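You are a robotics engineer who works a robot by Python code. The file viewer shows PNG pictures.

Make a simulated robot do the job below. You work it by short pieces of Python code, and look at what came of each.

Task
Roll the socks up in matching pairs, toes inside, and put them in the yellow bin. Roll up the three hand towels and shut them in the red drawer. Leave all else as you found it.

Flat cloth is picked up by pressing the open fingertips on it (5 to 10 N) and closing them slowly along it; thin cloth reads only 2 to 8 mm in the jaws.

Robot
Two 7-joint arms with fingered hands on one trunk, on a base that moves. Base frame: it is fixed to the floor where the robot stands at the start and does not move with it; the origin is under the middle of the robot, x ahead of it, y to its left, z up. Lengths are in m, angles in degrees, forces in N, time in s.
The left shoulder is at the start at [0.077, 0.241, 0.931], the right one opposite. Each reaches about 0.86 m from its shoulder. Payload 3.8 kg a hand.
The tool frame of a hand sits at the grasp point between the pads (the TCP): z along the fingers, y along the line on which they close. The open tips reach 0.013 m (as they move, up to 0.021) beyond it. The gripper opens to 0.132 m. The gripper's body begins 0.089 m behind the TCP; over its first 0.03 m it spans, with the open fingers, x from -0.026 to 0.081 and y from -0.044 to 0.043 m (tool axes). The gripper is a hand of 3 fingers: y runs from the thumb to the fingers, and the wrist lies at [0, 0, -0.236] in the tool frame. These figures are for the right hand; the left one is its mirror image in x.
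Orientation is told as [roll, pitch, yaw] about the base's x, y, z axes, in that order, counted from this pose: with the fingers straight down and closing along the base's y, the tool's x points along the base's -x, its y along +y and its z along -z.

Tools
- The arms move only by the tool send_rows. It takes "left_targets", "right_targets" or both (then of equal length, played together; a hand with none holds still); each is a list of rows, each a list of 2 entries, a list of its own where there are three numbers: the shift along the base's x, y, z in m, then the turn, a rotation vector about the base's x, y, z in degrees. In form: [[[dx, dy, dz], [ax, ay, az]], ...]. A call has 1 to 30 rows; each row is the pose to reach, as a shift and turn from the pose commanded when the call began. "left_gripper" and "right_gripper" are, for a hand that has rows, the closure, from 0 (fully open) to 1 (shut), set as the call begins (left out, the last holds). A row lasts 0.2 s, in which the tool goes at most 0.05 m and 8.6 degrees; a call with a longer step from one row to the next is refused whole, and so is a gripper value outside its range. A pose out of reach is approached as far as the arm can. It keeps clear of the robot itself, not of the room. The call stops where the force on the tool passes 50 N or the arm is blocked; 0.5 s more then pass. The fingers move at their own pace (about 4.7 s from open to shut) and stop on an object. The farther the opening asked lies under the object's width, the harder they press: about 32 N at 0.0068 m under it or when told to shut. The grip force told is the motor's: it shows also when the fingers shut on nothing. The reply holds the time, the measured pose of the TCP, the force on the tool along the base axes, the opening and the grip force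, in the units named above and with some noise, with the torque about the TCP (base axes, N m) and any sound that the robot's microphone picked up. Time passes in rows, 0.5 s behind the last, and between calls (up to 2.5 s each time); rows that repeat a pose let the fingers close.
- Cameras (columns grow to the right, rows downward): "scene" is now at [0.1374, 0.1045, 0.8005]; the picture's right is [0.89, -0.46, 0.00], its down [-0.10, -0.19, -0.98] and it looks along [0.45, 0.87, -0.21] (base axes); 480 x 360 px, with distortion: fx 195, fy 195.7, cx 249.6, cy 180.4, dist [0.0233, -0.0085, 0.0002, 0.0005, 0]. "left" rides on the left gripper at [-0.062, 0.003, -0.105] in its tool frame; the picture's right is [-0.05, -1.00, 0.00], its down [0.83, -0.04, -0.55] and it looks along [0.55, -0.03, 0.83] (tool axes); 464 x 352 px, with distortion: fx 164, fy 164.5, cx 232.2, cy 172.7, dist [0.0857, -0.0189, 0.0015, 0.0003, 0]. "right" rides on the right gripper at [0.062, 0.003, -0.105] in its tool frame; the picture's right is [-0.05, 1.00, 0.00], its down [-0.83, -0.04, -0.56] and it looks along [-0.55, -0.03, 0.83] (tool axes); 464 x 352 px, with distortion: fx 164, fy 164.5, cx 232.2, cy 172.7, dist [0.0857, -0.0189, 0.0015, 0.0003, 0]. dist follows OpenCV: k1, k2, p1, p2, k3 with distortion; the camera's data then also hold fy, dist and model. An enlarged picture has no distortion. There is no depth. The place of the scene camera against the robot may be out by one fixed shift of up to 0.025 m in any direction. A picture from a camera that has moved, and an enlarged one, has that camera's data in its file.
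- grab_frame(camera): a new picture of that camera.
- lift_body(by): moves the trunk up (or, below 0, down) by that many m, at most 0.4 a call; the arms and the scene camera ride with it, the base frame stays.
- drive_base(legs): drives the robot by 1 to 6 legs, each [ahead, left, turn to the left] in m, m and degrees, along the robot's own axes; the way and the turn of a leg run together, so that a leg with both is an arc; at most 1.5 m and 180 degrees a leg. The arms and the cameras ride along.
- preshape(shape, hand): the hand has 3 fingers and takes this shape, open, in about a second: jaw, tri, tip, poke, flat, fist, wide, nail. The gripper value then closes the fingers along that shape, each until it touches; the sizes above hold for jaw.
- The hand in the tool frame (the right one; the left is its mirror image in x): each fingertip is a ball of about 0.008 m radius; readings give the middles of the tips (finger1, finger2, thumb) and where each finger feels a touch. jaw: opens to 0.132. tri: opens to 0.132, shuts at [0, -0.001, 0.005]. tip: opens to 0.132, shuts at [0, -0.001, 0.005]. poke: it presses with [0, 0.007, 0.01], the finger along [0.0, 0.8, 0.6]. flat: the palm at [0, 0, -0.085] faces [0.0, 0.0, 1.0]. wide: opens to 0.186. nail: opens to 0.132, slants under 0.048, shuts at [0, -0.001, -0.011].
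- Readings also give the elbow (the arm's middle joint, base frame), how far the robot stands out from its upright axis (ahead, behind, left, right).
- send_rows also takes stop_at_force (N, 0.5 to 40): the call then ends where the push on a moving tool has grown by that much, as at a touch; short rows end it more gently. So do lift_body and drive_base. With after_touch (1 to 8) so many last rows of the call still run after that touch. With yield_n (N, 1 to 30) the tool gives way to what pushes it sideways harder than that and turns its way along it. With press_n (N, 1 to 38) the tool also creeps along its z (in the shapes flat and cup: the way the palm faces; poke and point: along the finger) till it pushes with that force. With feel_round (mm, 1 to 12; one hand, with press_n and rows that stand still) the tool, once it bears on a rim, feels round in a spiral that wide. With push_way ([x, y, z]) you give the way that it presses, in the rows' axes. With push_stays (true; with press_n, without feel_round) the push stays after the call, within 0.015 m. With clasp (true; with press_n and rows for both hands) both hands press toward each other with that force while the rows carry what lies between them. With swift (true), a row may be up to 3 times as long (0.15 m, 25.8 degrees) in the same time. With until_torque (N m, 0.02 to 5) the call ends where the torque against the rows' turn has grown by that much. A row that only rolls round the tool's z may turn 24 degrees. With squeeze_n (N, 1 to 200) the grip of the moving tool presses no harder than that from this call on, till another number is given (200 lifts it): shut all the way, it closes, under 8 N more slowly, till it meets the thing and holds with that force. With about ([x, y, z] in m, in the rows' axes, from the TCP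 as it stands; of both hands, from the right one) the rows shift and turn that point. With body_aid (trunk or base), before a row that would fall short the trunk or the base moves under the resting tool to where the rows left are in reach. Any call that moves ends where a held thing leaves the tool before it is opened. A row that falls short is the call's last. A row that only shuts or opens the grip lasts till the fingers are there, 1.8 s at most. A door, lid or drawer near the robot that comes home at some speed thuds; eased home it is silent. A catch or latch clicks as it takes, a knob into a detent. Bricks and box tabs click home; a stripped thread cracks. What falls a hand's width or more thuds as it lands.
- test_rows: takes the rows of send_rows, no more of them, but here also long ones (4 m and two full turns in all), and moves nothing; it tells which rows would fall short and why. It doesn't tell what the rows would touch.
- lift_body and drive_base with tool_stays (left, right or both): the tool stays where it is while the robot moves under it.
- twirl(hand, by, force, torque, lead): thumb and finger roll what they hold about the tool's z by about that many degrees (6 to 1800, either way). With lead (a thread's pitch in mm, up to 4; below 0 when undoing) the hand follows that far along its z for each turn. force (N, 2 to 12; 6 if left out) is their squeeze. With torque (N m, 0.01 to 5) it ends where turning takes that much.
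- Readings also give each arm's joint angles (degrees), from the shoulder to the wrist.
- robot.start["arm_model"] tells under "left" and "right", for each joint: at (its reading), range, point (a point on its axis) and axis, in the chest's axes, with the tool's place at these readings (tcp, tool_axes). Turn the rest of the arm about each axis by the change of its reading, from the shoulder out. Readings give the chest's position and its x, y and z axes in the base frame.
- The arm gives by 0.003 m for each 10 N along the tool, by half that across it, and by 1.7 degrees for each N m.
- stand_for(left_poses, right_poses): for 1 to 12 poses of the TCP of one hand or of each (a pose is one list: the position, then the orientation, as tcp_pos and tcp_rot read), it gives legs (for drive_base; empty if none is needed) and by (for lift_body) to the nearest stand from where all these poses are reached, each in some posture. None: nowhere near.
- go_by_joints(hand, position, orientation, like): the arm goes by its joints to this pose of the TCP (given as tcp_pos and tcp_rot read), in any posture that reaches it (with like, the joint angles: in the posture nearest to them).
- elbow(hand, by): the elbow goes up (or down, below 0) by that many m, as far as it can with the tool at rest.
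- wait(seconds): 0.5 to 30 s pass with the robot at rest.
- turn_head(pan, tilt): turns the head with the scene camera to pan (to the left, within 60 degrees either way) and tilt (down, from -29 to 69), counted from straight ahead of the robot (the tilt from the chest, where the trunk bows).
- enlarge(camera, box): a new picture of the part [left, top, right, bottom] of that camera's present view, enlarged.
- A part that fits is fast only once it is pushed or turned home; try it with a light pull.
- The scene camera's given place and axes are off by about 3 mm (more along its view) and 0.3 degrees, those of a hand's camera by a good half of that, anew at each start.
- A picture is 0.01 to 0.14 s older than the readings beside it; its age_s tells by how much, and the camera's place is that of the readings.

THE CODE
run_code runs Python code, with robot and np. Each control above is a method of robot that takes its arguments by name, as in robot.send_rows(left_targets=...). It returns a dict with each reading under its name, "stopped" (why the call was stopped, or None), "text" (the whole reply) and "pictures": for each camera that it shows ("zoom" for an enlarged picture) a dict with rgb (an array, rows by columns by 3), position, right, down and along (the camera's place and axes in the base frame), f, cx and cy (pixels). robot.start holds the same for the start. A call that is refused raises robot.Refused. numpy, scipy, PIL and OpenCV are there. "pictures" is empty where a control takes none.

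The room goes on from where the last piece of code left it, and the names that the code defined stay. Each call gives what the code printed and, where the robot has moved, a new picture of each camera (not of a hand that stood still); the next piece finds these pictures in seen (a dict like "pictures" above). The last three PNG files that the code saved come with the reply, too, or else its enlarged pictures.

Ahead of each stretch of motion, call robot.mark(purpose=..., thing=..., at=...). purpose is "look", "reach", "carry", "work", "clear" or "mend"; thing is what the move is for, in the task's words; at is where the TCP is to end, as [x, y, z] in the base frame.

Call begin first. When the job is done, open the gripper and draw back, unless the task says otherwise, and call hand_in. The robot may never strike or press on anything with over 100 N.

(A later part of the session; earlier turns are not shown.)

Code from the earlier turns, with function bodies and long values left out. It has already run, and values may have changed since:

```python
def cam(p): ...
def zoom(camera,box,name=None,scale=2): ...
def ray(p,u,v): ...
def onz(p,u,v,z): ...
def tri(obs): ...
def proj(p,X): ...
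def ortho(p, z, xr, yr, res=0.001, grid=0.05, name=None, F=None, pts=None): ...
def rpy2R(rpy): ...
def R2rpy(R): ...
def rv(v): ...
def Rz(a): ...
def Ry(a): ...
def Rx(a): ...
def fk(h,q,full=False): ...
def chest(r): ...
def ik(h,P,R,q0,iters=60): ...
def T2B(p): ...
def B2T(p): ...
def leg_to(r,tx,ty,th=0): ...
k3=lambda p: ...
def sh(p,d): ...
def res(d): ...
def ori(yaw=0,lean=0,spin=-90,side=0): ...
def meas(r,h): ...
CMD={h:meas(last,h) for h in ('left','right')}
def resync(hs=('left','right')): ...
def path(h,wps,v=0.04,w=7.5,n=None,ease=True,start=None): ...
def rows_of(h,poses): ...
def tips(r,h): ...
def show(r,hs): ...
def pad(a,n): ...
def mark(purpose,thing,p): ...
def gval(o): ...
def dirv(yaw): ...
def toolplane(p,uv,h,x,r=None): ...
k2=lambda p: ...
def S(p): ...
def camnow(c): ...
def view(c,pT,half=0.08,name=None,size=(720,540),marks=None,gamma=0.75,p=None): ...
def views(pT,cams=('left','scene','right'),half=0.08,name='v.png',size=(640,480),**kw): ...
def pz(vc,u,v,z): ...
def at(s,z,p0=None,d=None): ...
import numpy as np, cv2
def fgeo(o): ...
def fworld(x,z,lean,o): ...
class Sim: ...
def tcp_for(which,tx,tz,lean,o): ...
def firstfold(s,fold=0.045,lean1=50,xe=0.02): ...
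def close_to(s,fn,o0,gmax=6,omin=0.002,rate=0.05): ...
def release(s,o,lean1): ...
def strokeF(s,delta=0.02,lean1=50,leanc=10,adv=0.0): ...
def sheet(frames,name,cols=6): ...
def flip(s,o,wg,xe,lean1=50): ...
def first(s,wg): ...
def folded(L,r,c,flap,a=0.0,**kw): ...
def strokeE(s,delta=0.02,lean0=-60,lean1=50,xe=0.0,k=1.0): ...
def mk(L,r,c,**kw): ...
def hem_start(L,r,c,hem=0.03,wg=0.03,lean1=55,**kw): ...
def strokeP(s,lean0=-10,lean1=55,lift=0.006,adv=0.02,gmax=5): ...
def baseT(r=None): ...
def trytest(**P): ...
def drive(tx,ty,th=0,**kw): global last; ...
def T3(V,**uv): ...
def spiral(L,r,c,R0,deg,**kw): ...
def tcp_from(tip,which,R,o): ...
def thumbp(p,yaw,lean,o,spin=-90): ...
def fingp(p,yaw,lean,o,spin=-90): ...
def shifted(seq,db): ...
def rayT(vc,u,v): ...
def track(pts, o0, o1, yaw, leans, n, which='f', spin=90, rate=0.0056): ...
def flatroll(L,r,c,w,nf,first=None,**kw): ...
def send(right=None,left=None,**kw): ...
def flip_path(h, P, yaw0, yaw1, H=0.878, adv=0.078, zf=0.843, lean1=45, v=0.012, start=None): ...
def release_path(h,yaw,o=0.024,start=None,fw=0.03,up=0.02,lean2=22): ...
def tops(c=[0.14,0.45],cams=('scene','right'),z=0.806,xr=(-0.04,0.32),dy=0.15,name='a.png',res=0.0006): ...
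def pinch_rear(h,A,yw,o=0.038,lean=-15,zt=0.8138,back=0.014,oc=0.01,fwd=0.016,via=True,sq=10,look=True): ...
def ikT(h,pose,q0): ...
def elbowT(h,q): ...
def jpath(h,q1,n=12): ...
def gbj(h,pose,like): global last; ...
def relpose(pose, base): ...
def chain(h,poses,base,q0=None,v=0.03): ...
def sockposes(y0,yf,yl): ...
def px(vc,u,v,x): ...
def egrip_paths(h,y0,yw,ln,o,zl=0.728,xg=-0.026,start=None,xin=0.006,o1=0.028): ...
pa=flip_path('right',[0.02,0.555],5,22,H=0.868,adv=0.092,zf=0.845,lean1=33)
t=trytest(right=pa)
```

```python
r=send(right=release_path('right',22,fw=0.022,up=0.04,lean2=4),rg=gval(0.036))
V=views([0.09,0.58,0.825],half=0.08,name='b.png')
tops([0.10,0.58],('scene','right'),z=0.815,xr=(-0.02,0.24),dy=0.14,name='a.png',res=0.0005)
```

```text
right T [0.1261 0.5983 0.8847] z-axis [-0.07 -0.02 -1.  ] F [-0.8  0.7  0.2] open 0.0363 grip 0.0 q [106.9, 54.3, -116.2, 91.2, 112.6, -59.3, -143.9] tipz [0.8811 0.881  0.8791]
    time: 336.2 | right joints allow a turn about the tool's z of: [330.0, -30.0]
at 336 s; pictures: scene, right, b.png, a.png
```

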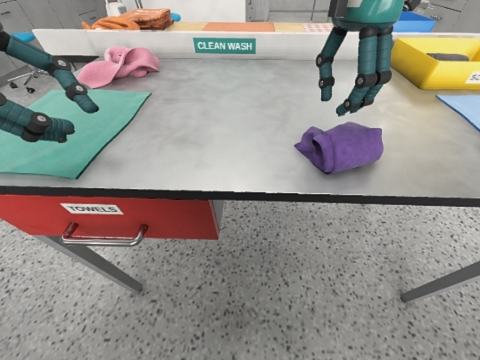

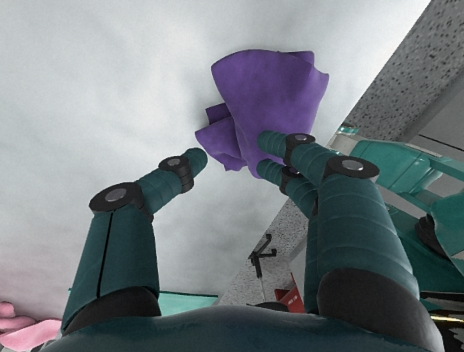

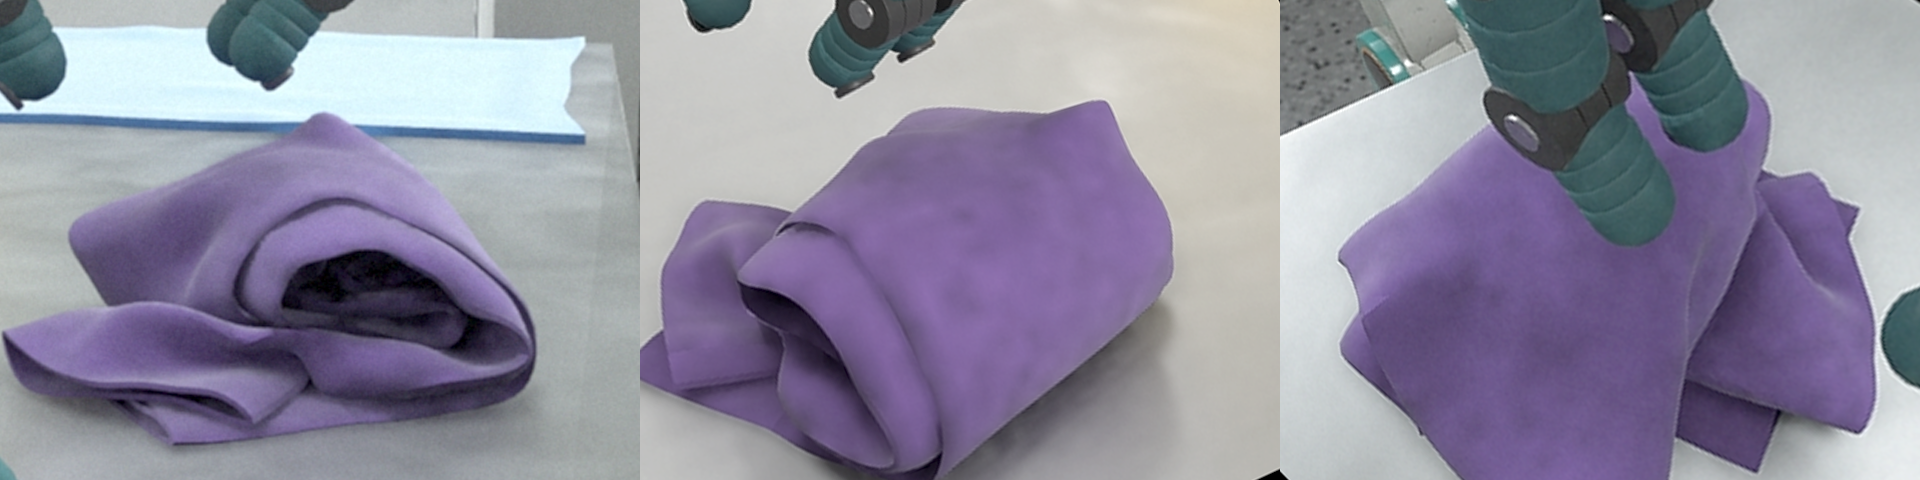

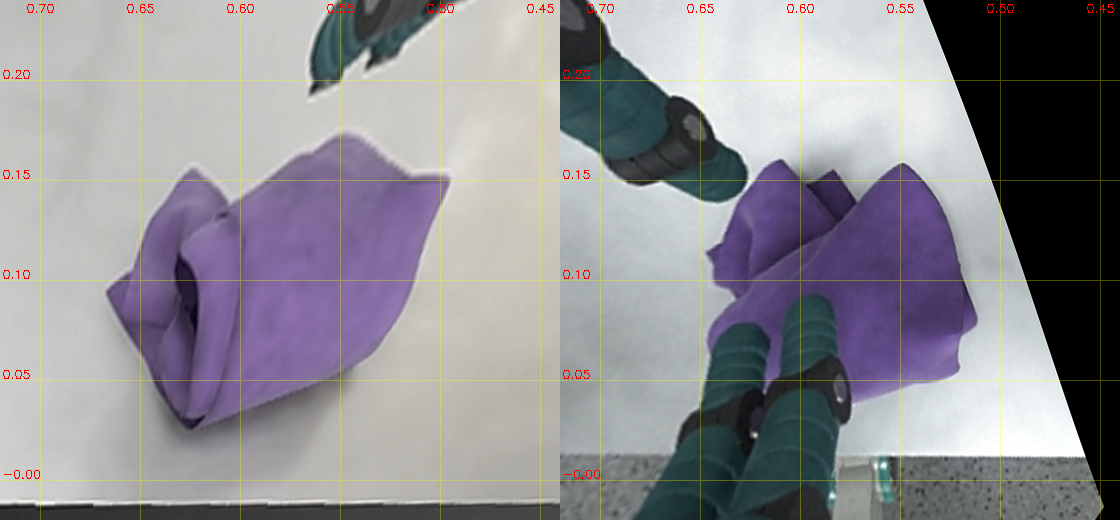

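```python
mark('work','purple socks',[0.066,0.59,0.825])
r=pinch_rear('right',[0.045,0.583],20,o=0.054,lean=-22,oc=0.008,fwd=0.027)
V=views([0.085,0.59,0.825],half=0.075,name='a.png')
pa=flip_path('right',[0.025,0.572],20,20,H=0.868,adv=0.092,zf=0.846,lean1=33)
t=trytest(right=pa);print(t,pa[-1][0])
```

```text
right T [0.0655 0.5911 0.823 ] z-axis [ 0.35  0.13 -0.93] F [-1.2  0.2  2.4] open 0.0085 grip 0.1 q [100.1, 62.5, -122.7, 124.6, 43.8, -45.7, -82.4] tipz [0.8135 0.8153 0.8281]
    time: 341.0 | right joints allow a turn about the tool's z of: [360.0, -110.0]
OK [0.11145172 0.60346585 0.846     ]
at 342 s; pictures: scene, right, a.png
```

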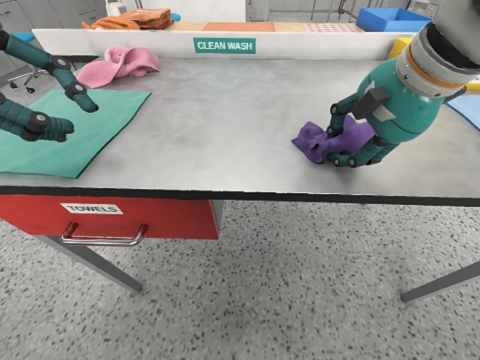

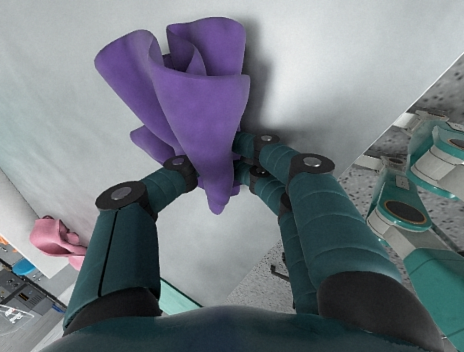

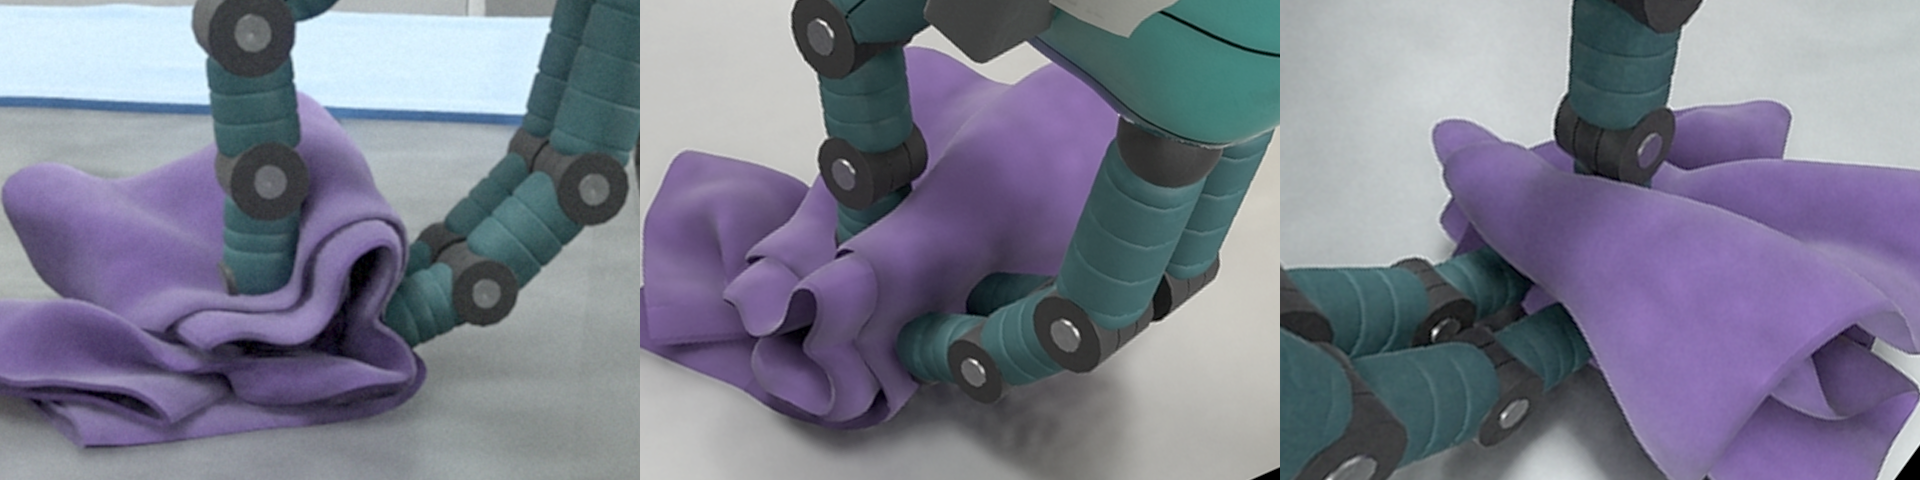

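```python
mark('work','purple socks',pa[-1][0])
r=send(right=pa)
V=views([0.085,0.59,0.825],half=0.08,name='b.png')
tops([0.10,0.58],('scene','right'),z=0.815,xr=(-0.02,0.24),dy=0.14,name='a.png',res=0.0005)
```

```text
right T [0.1119 0.6037 0.8455] z-axis [-0.51 -0.19 -0.84] F [-1.3  1.3  0.8] open 0.0087 grip 10.0 q [93.4, 32.5, -112.4, 49.0, 129.4, -92.1, -162.8] tipz [0.8429 0.8431 0.8299]
    time: 345.3 | right joints allow a turn about the tool's z of: [340.0, -10.0]
at 346 s; pictures: scene, right, b.png, a.png
```

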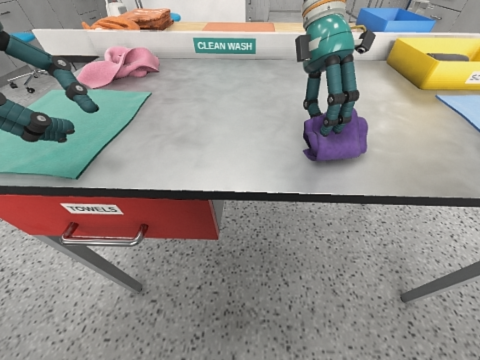

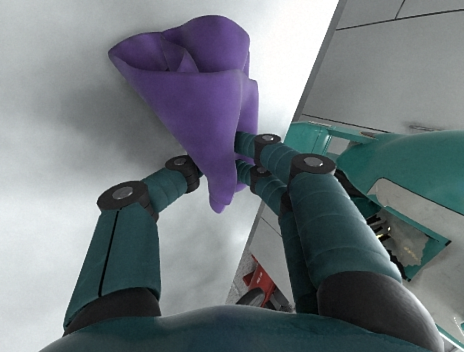

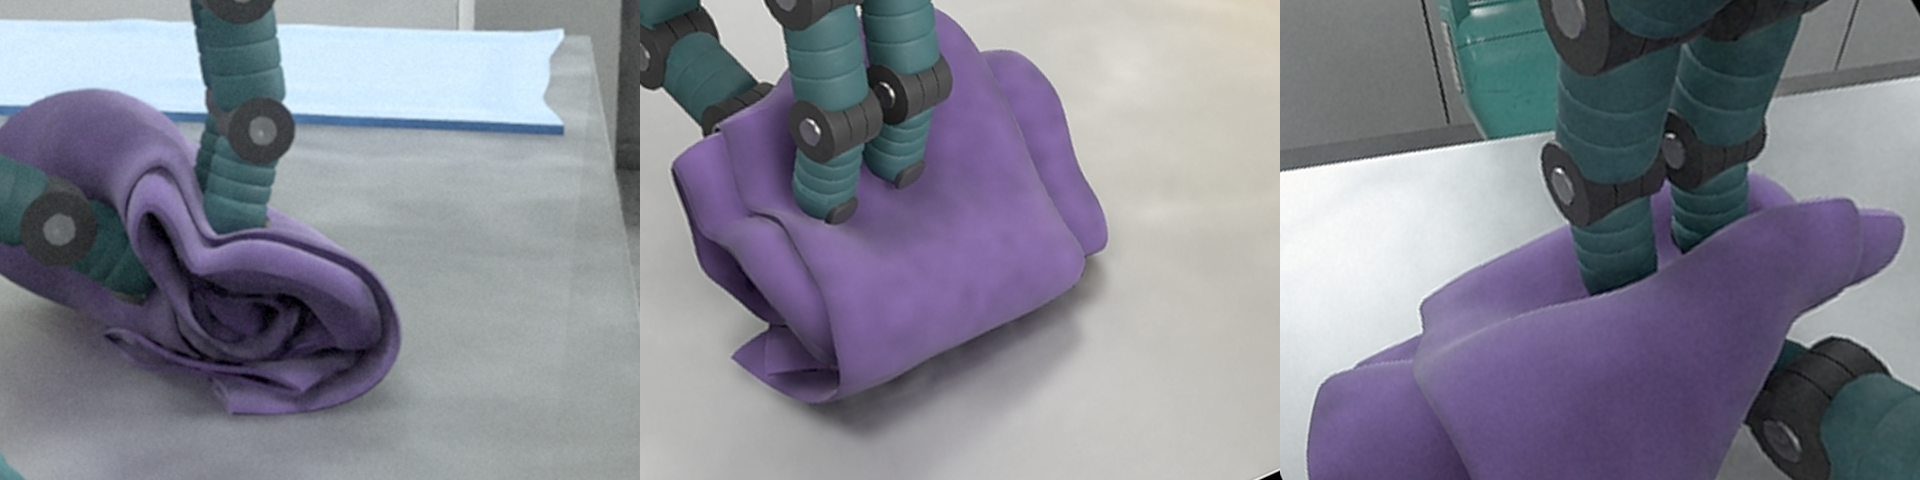

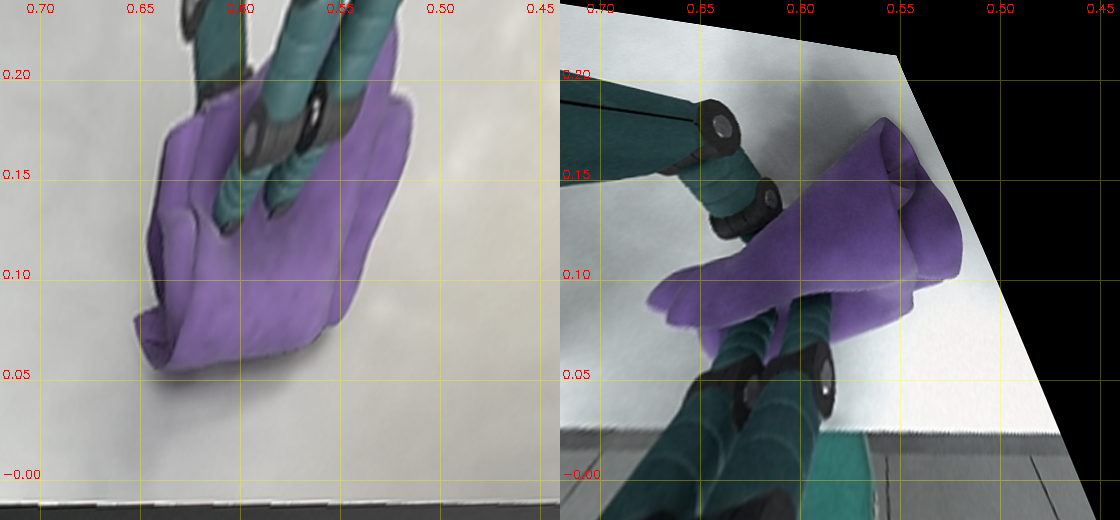

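```python
r=send(right=release_path('right',20,fw=0.022,up=0.04,lean2=4),rg=gval(0.05))
V=views([0.10,0.59,0.825],half=0.08,name='b.png')
tops([0.10,0.58],('scene','right'),z=0.82,xr=(-0.02,0.24),dy=0.14,name='a.png',res=0.0005)
```

```text
right T [0.1326 0.6111 0.8862] z-axis [-0.07 -0.02 -1.  ] F [-0.5  0.8  0.3] open 0.0499 grip 0.1 q [108.3, 51.9, -117.5, 88.8, 114.9, -59.1, -142.7] tipz [0.8836 0.8837 0.8798]
    time: 349.0 | right joints allow a turn about the tool's z of: [330.0, -30.0]
at 349 s; pictures: scene, right, b.png, a.png
```

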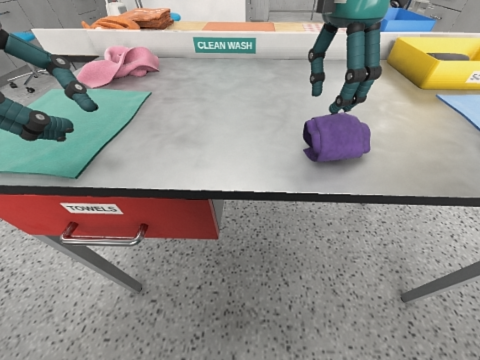

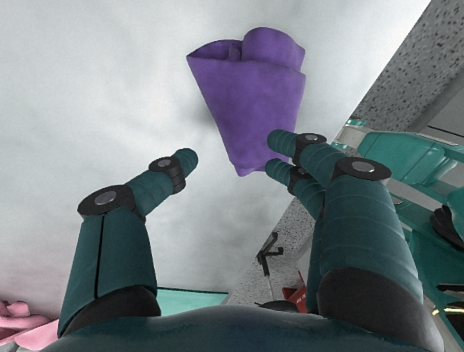

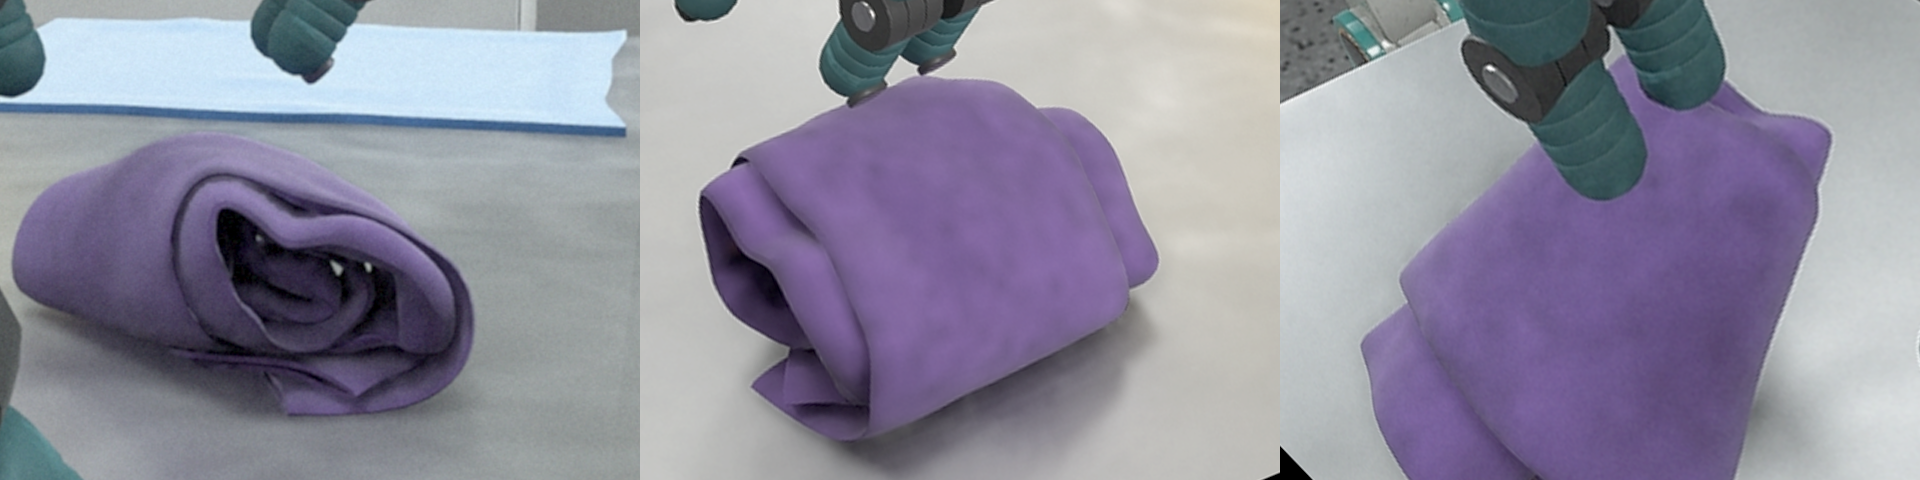

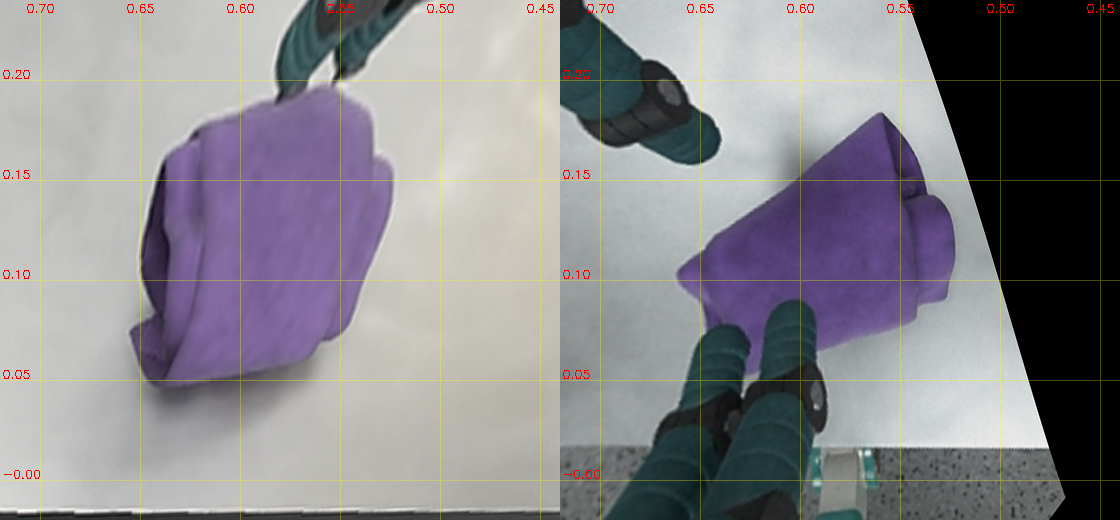

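```python
mark('reach','purple sock roll',[0.105,0.598,0.822])
A=np.array([0.063,0.584,0]);yw=20;d=dirv(yw)
pa=path('right',[fingp(at(-0.006,0.876,A,d),yw,-4,0.10,90),fingp(at(-0.014,0.848,A,d),yw,-6,0.10,90),fingp(at(-0.012,0.8135,A,d),yw,-6,0.10,90)],n=11)
pb=track([at(-0.012,0.8135,A,d),at(0.027,0.814,A,d)],0.10,0.02,yw,(-6,-10),15)
t=trytest(right=pa+pb);print(t)
if t=='OK':
    r=send(right=pa,rg=gval(0.10),quiet=True)
    r=send(right=pb,rg=gval(0.018),squeeze_n=8)
    V=views([0.10,0.595,0.83],half=0.085,name='a.png')
```

```text
OK
right T [0.1041 0.5991 0.8223] z-axis [ 0.17  0.06 -0.98] F [-1.   0.4  1.6] open 0.0184 grip 1.7 q [104.5, 55.8, -123.7, 107.0, 81.4, -39.9, -113.0] tipz [0.8158 0.8156 0.8226]
    time: 355.0 | right joints allow a turn about the tool's z of: [290.0, -60.0]
at 355 s; pictures: scene, right, a.png
```

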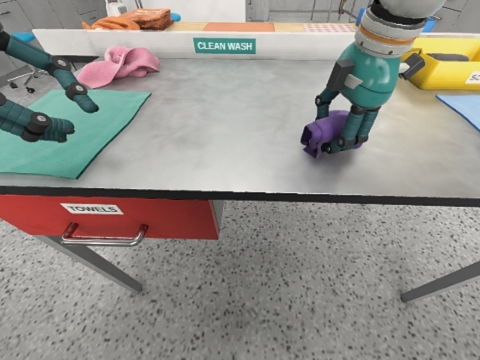

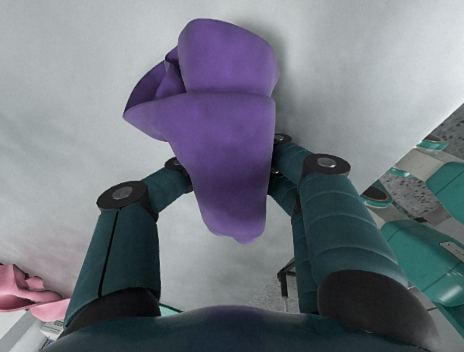

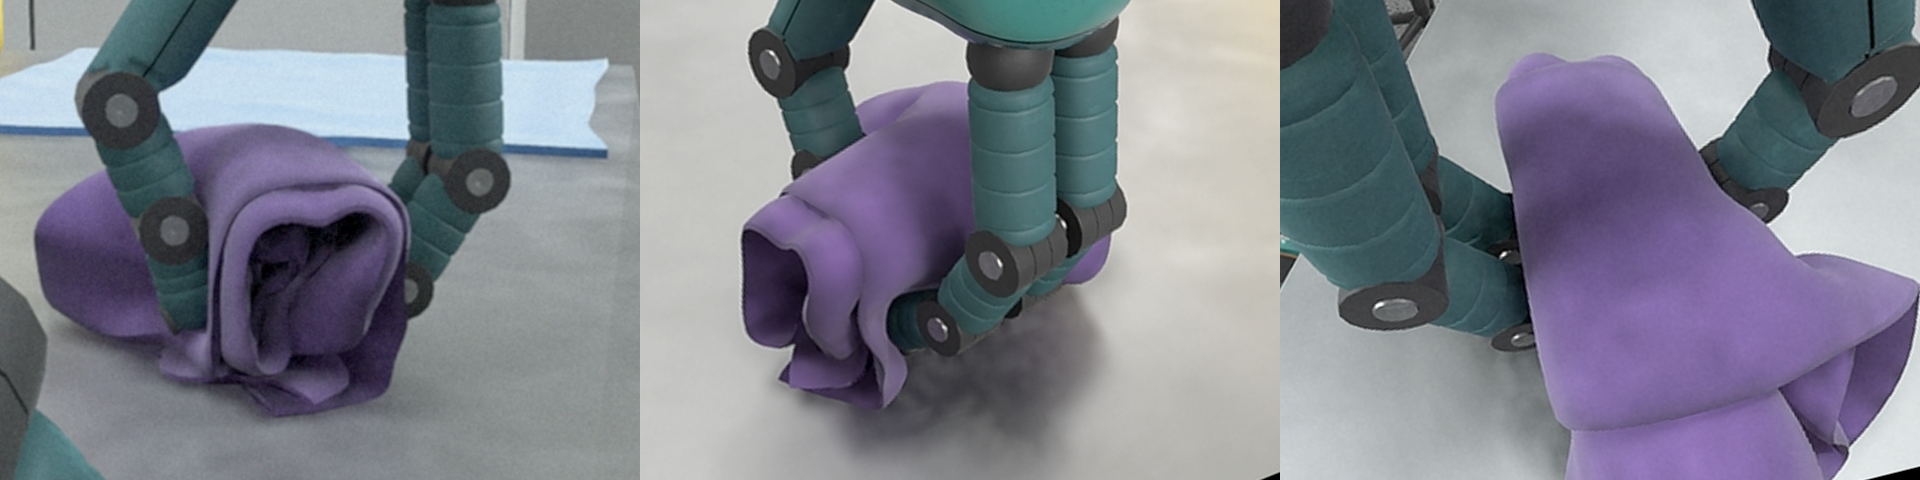

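```python
mark('carry','purple sock roll',[0.48,0.10,0.83])
p=CMD['right'][0]
pa=path('right',[(p+[0.003,0,0.05],None),(p+[0.025,-0.035,0.155],ori(0,-22,90))],v=0.028)
r=send(right=pa)
V=views(CMD['right'][0],half=0.085,name='a.png')
drive(-0.225,0.49,0)
last=robot.turn_head(pan=-30,tilt=38)
print(CMD['right'][0].round(3),CMD['left'][0].round(3))
vb=view('scene',[0.46,0.16,0.83],0.2,name='b.png',size=(1000,750))
```

```text
right T [0.1294 0.5638 0.9767] z-axis [ 0.37  0.   -0.93] F [-0.9  0.8 -0.2] open 0.0184 grip 2.3 q [122.7, 71.0, -122.0, 119.6, 80.2, -53.7, -93.9] tipz [0.968  0.9684 0.9818]
    time: 357.3 | right joints allow a turn about the tool's z of: [270.0, -80.0]
base [-0.222  0.489  0.   ] 0.3 None
[0.255 0.243 0.977] [0.247 0.653 0.899]
at 369 s; pictures: scene, right, left, a.png, b.png
```

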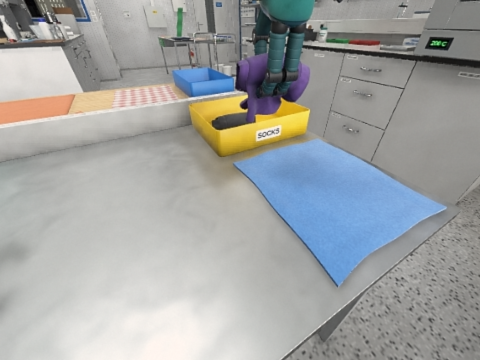

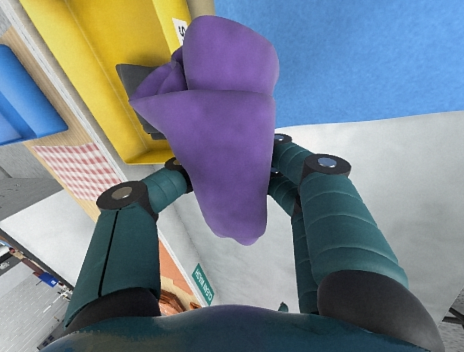

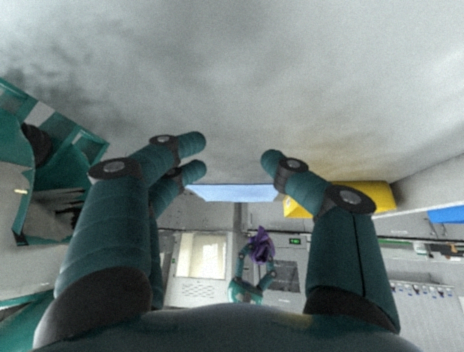

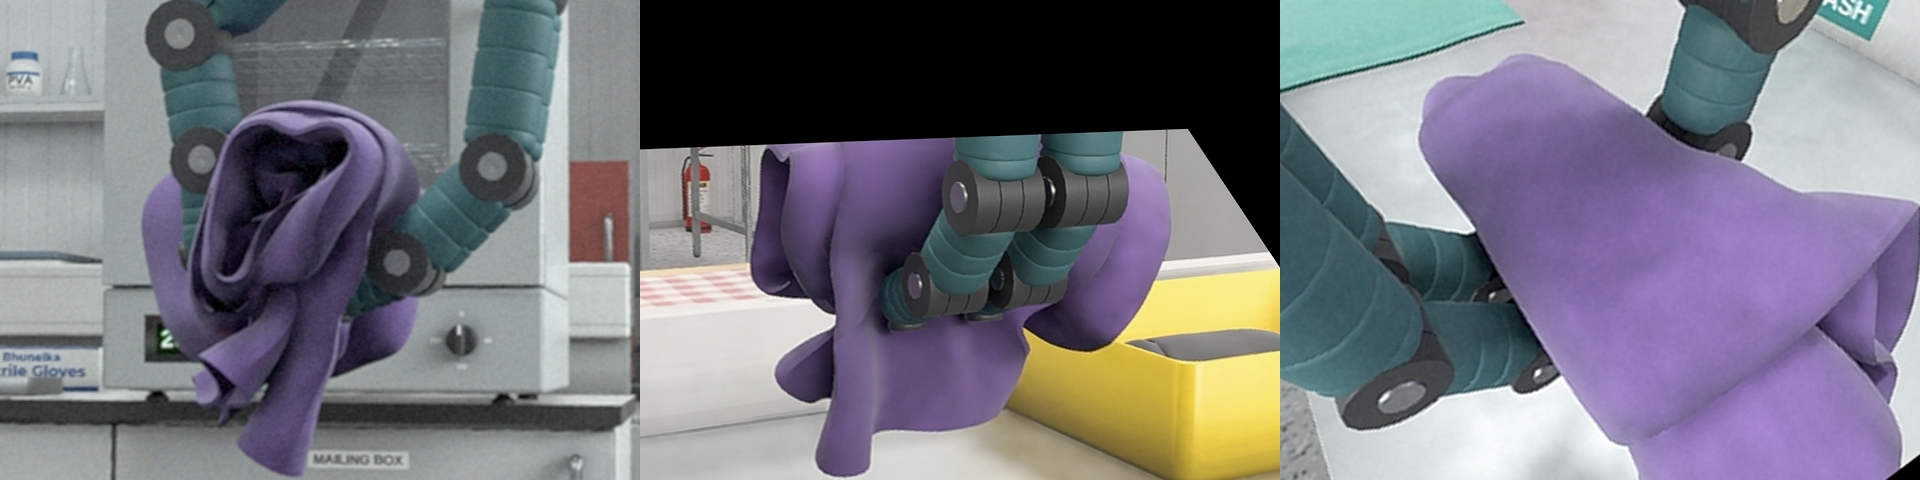

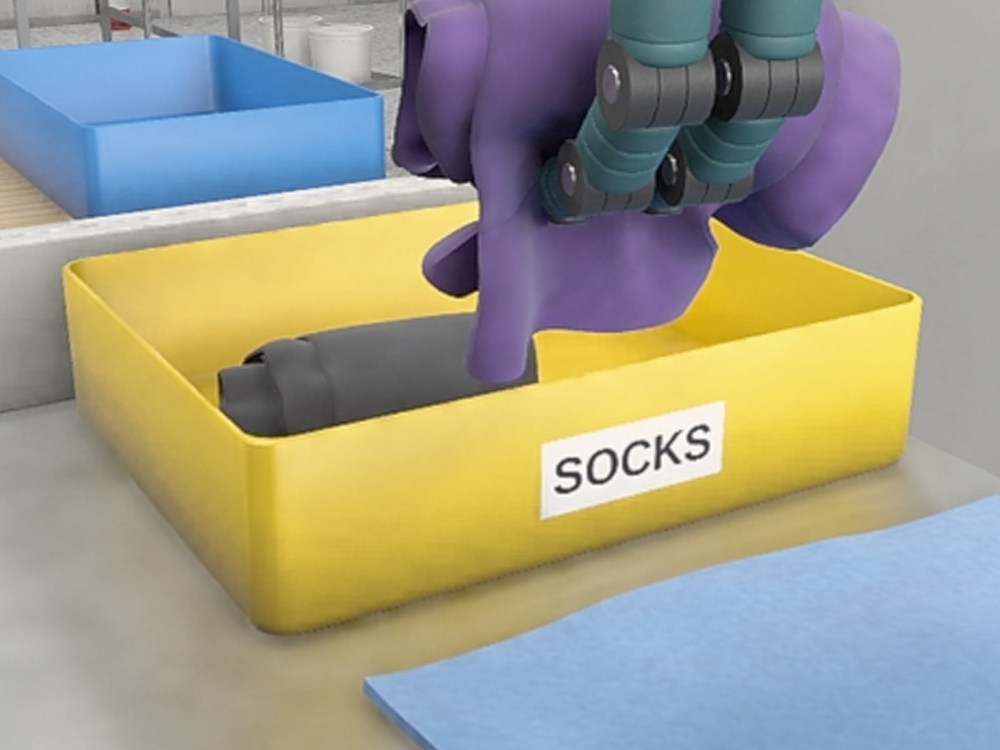

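```python
pa=path('right',[(np.array([0.37,0.18,0.975]),ori(-14,-27,90)),(np.array([0.47,0.125,0.955]),ori(-15,-31,90))],v=0.035)
t=trytest(right=pa);print(t)
if t=='OK':
    r=send(right=pa)
    tops([0.47,0.16],('right',),z=0.812,xr=(0.32,0.62),dy=0.18,name='a.png',res=0.0005)
    tops([0.47,0.16],('right','scene'),z=0.867,xr=(0.32,0.62),dy=0.18,name='b.png',res=0.0005)
    V=views([0.47,0.14,0.87],half=0.14,name='v.png')
```

```text
OK
right T [0.4696 0.1248 0.9548] z-axis [ 0.5  -0.13 -0.86] F [-0.4  1.  -0.2] open 0.0184 grip 1.5 q [102.6, 57.1, -114.0, 64.7, 95.0, -42.9, -131.5] tipz [0.9447 0.9451 0.9633]
    time: 371.5 | right joints allow a turn about the tool's z of: [310.0, -40.0]
at 372 s; pictures: scene, right, a.png, b.png, v.png
```

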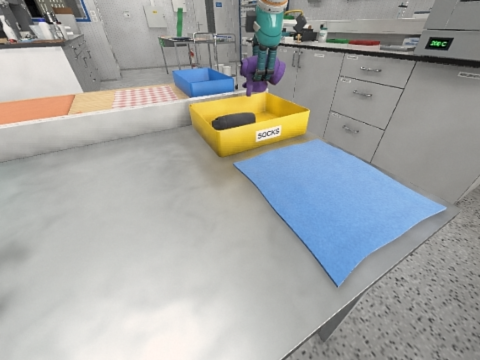

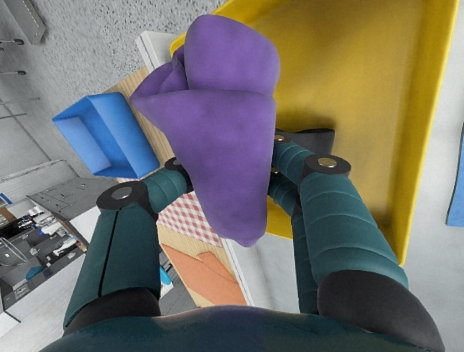

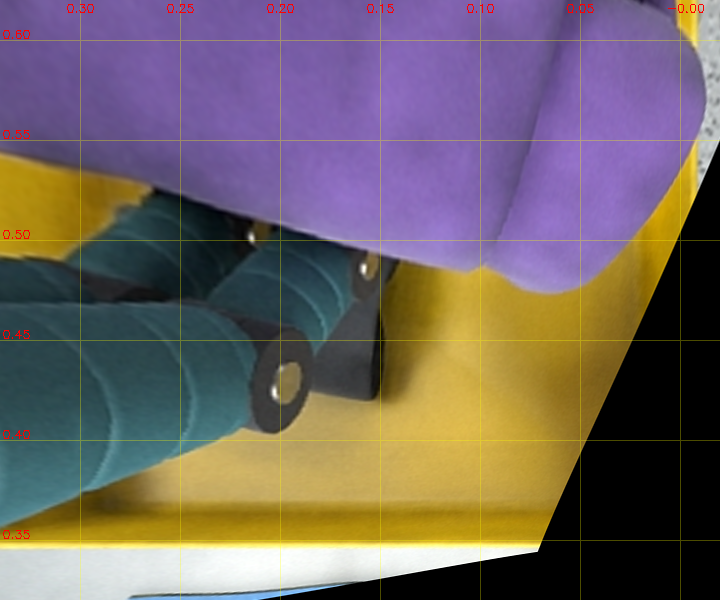

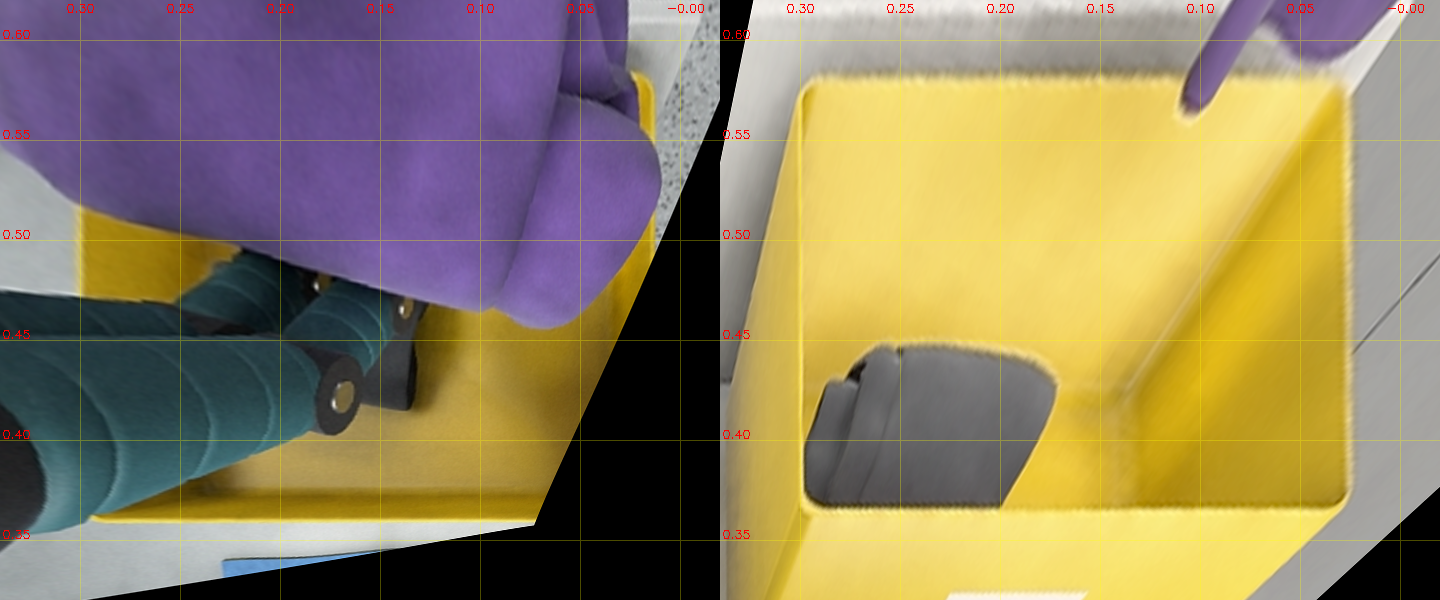

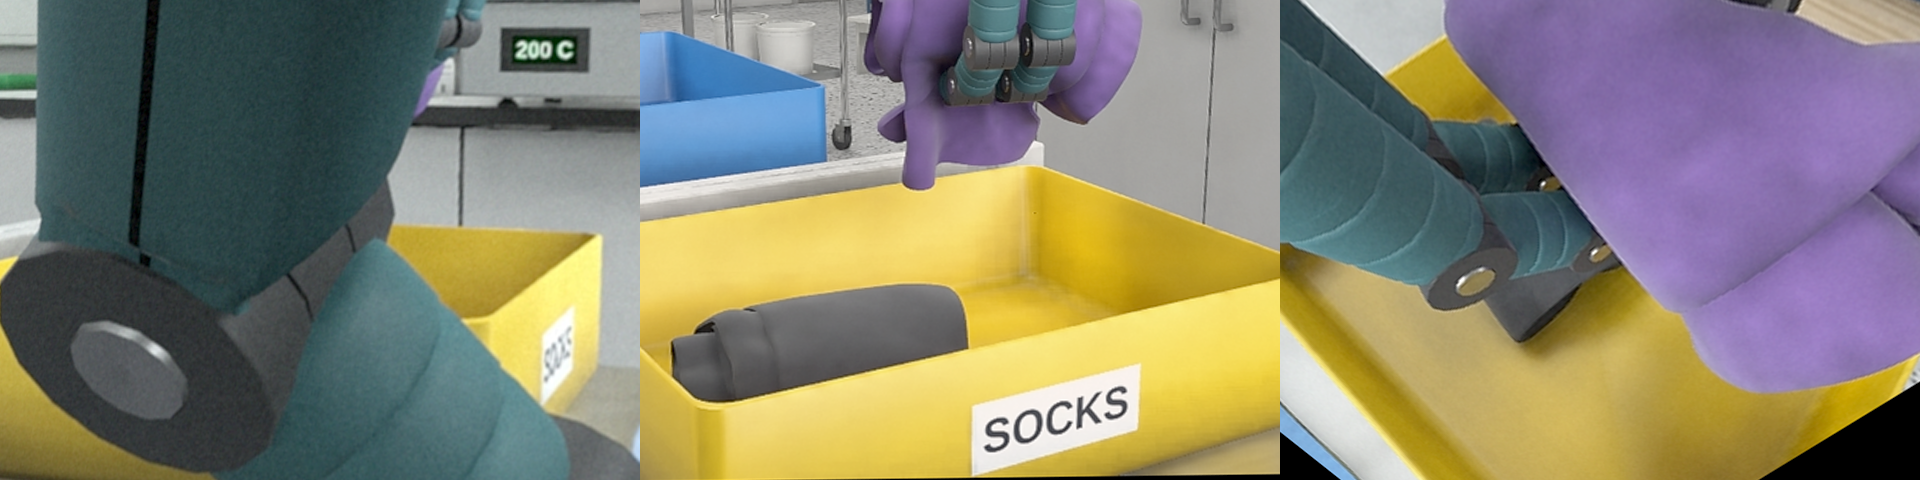

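```python
for l0 in (-33,-37,-41):
    pa=path('right',[(np.array([0.512,0.114,0.905]),ori(-14,l0,90)),(np.array([0.526,0.110,0.866]),ori(-14,l0-1,90)),(np.array([0.513,0.109,0.844]),ori(-14,l0,90)),(np.array([0.497,0.108,0.831]),ori(-14,l0+2,90))],v=0.016)
    t=trytest(right=pa);print(l0,t)
    if t=='OK':break
if t=='OK':
    mark('carry','purple sock roll',pa[-1][0])
    r=send(right=pa,stop_at_force=None) if False else send(right=pa)
    V=views([0.49,0.11,0.83],('scene','right'),half=0.11,name='v.png',size=(900,640))
    print(tips(r,'right').round(3))
```

```text
-33 OK
right T [0.4969 0.1073 0.8317] z-axis [ 0.5  -0.13 -0.86] F [-0.2  1.1  0. ] open 0.0184 grip 1.8 q [85.7, 43.1, -109.4, 38.2, 103.7, -35.5, -148.0] tipz [0.8217 0.822  0.8402]
    time: 374.8 | right joints allow a turn about the tool's z of: [330.0, -20.0]
[[0.486 0.098 0.822]
 [0.492 0.121 0.822]
 [0.518 0.102 0.84 ]]
at 375 s; pictures: scene, right, v.png
```

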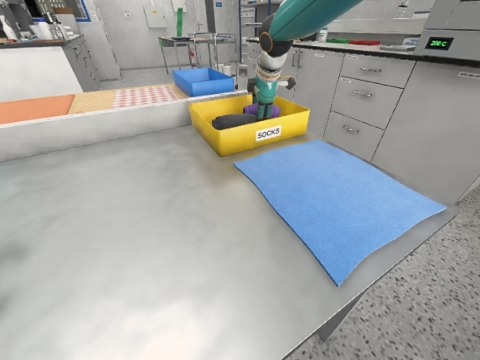

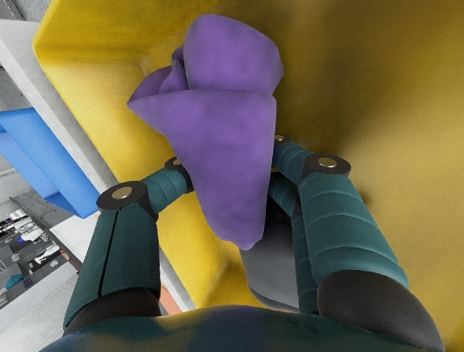

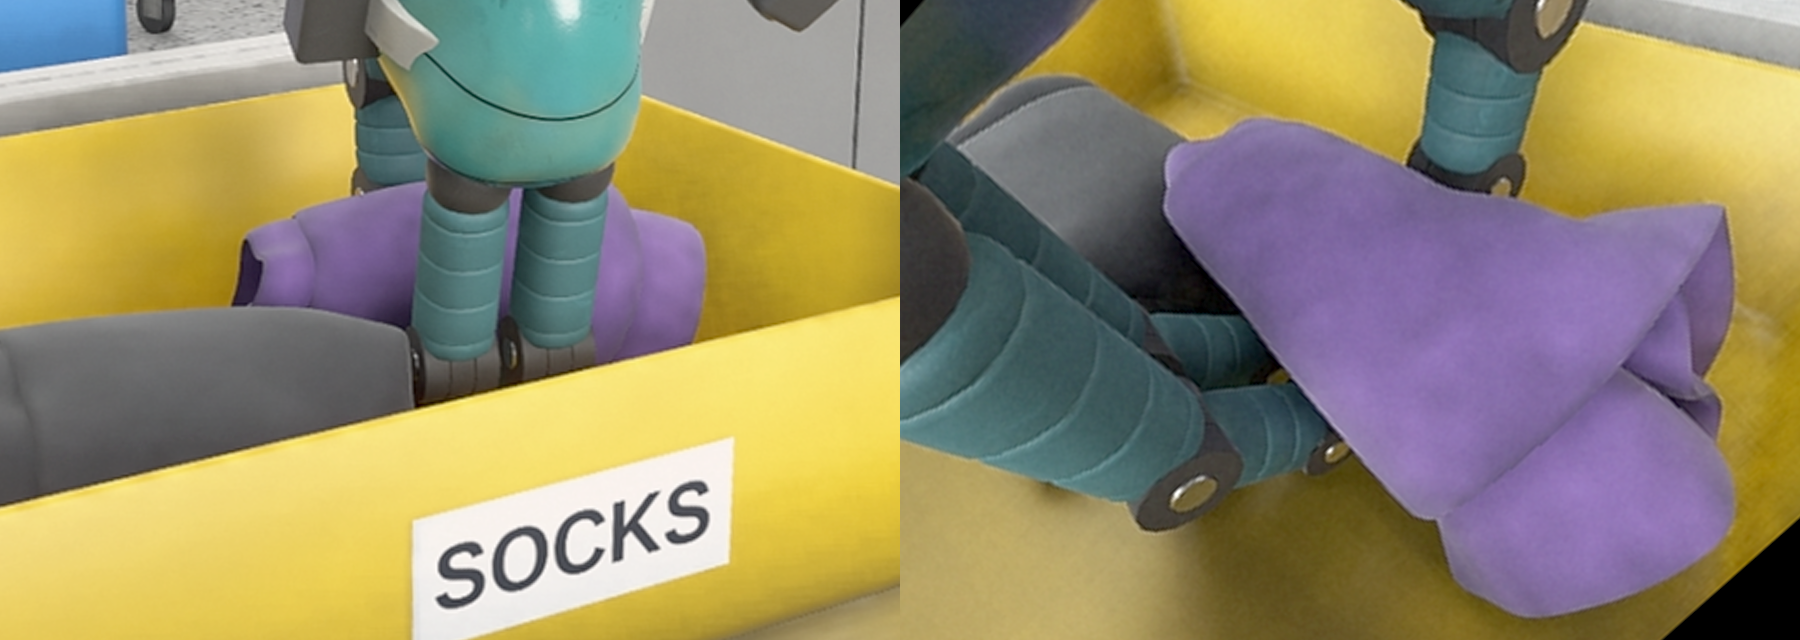

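```python
pa=track([[0.489,0.1095,0.822],[0.484,0.109,0.8205],[0.458,0.110,0.8205]],0.0184,0.08,-14,(-31,-26),11)
pb=path('right',[(pa[-1][0]+[-0.012,0.002,0.06],ori(-12,-26,90)),(np.array([0.45,0.125,0.95]),ori(-10,-24,90))],v=0.03,start=pa[-1])
t=trytest(right=pa+pb);print(t)
if t=='OK':
    mark('clear','purple sock roll',pb[-1][0])
    r=send(right=pa,rg=gval(0.08),quiet=True)
    r=send(right=pb)
    V=views([0.49,0.14,0.83],('scene','right'),half=0.11,name='v.png',size=(900,640))
```

```text
OK
right T [0.4503 0.1248 0.9505] z-axis [ 0.4  -0.07 -0.91] F [-0.4  0.6  0.1] open 0.0814 grip 0.1 q [101.0, 58.5, -109.8, 62.8, 102.8, -49.1, -145.4] tipz [0.9252 0.9258 0.9666]
    time: 379.7 | right joints allow a turn about the tool's z of: [330.0, -20.0]
at 380 s; pictures: scene, right, v.png
```

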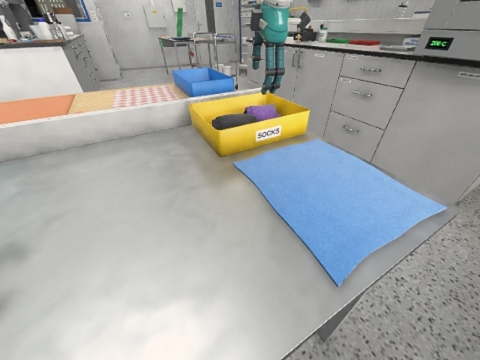

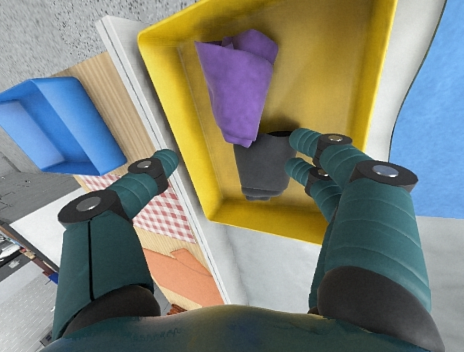

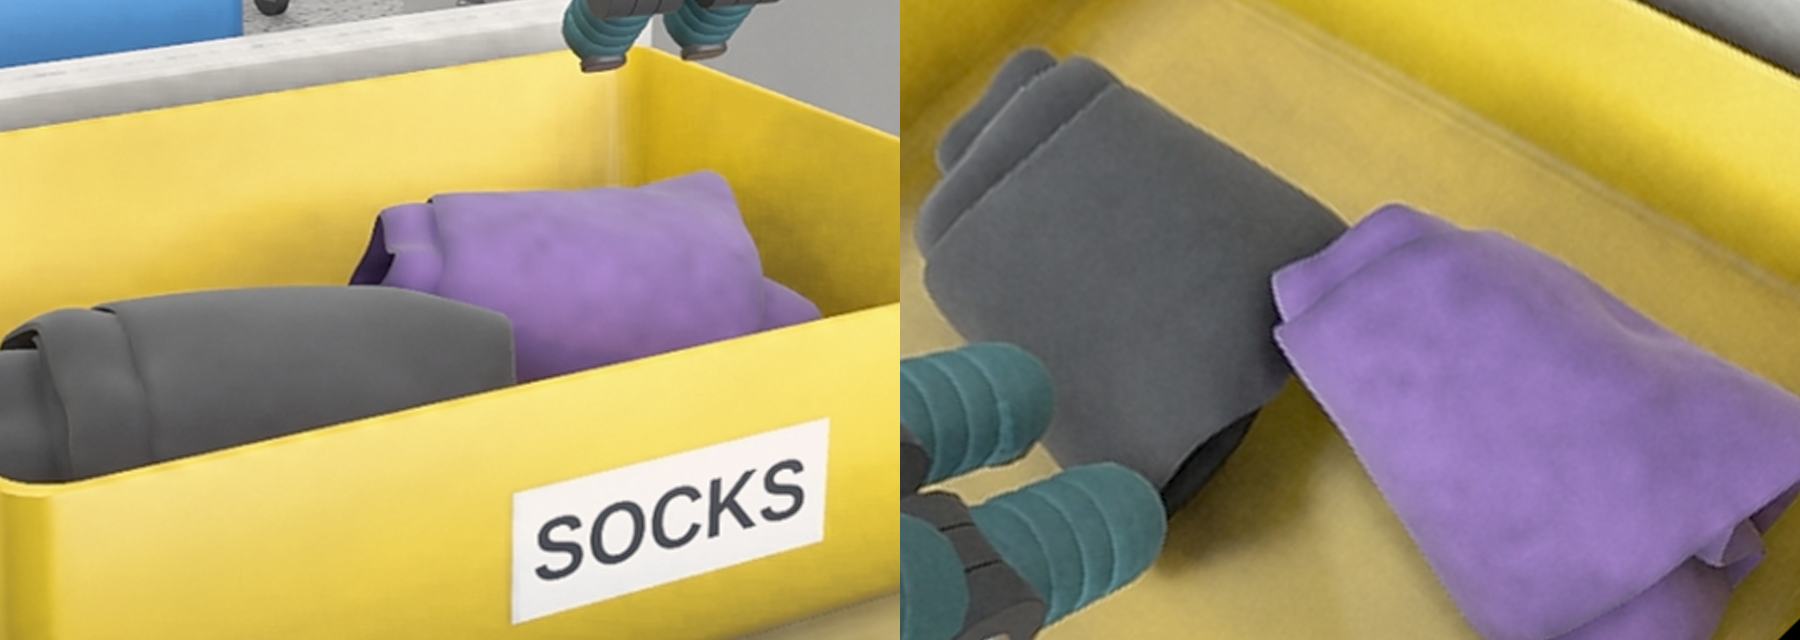

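```python
tops([0.47,0.16],('right',),z=0.825,xr=(0.34,0.60),dy=0.16,name='a.png',res=0.0004)
tops([0.17,0.16],('scene',),z=0.806,xr=(-0.04,0.38),dy=0.2,name='b.png',res=0.0005)
V=views([0.03,0.28,0.803],('scene',),half=0.05,name='v.png',size=(900,640))
```

```text
at 380 s; pictures: a.png, b.png, v.png
```

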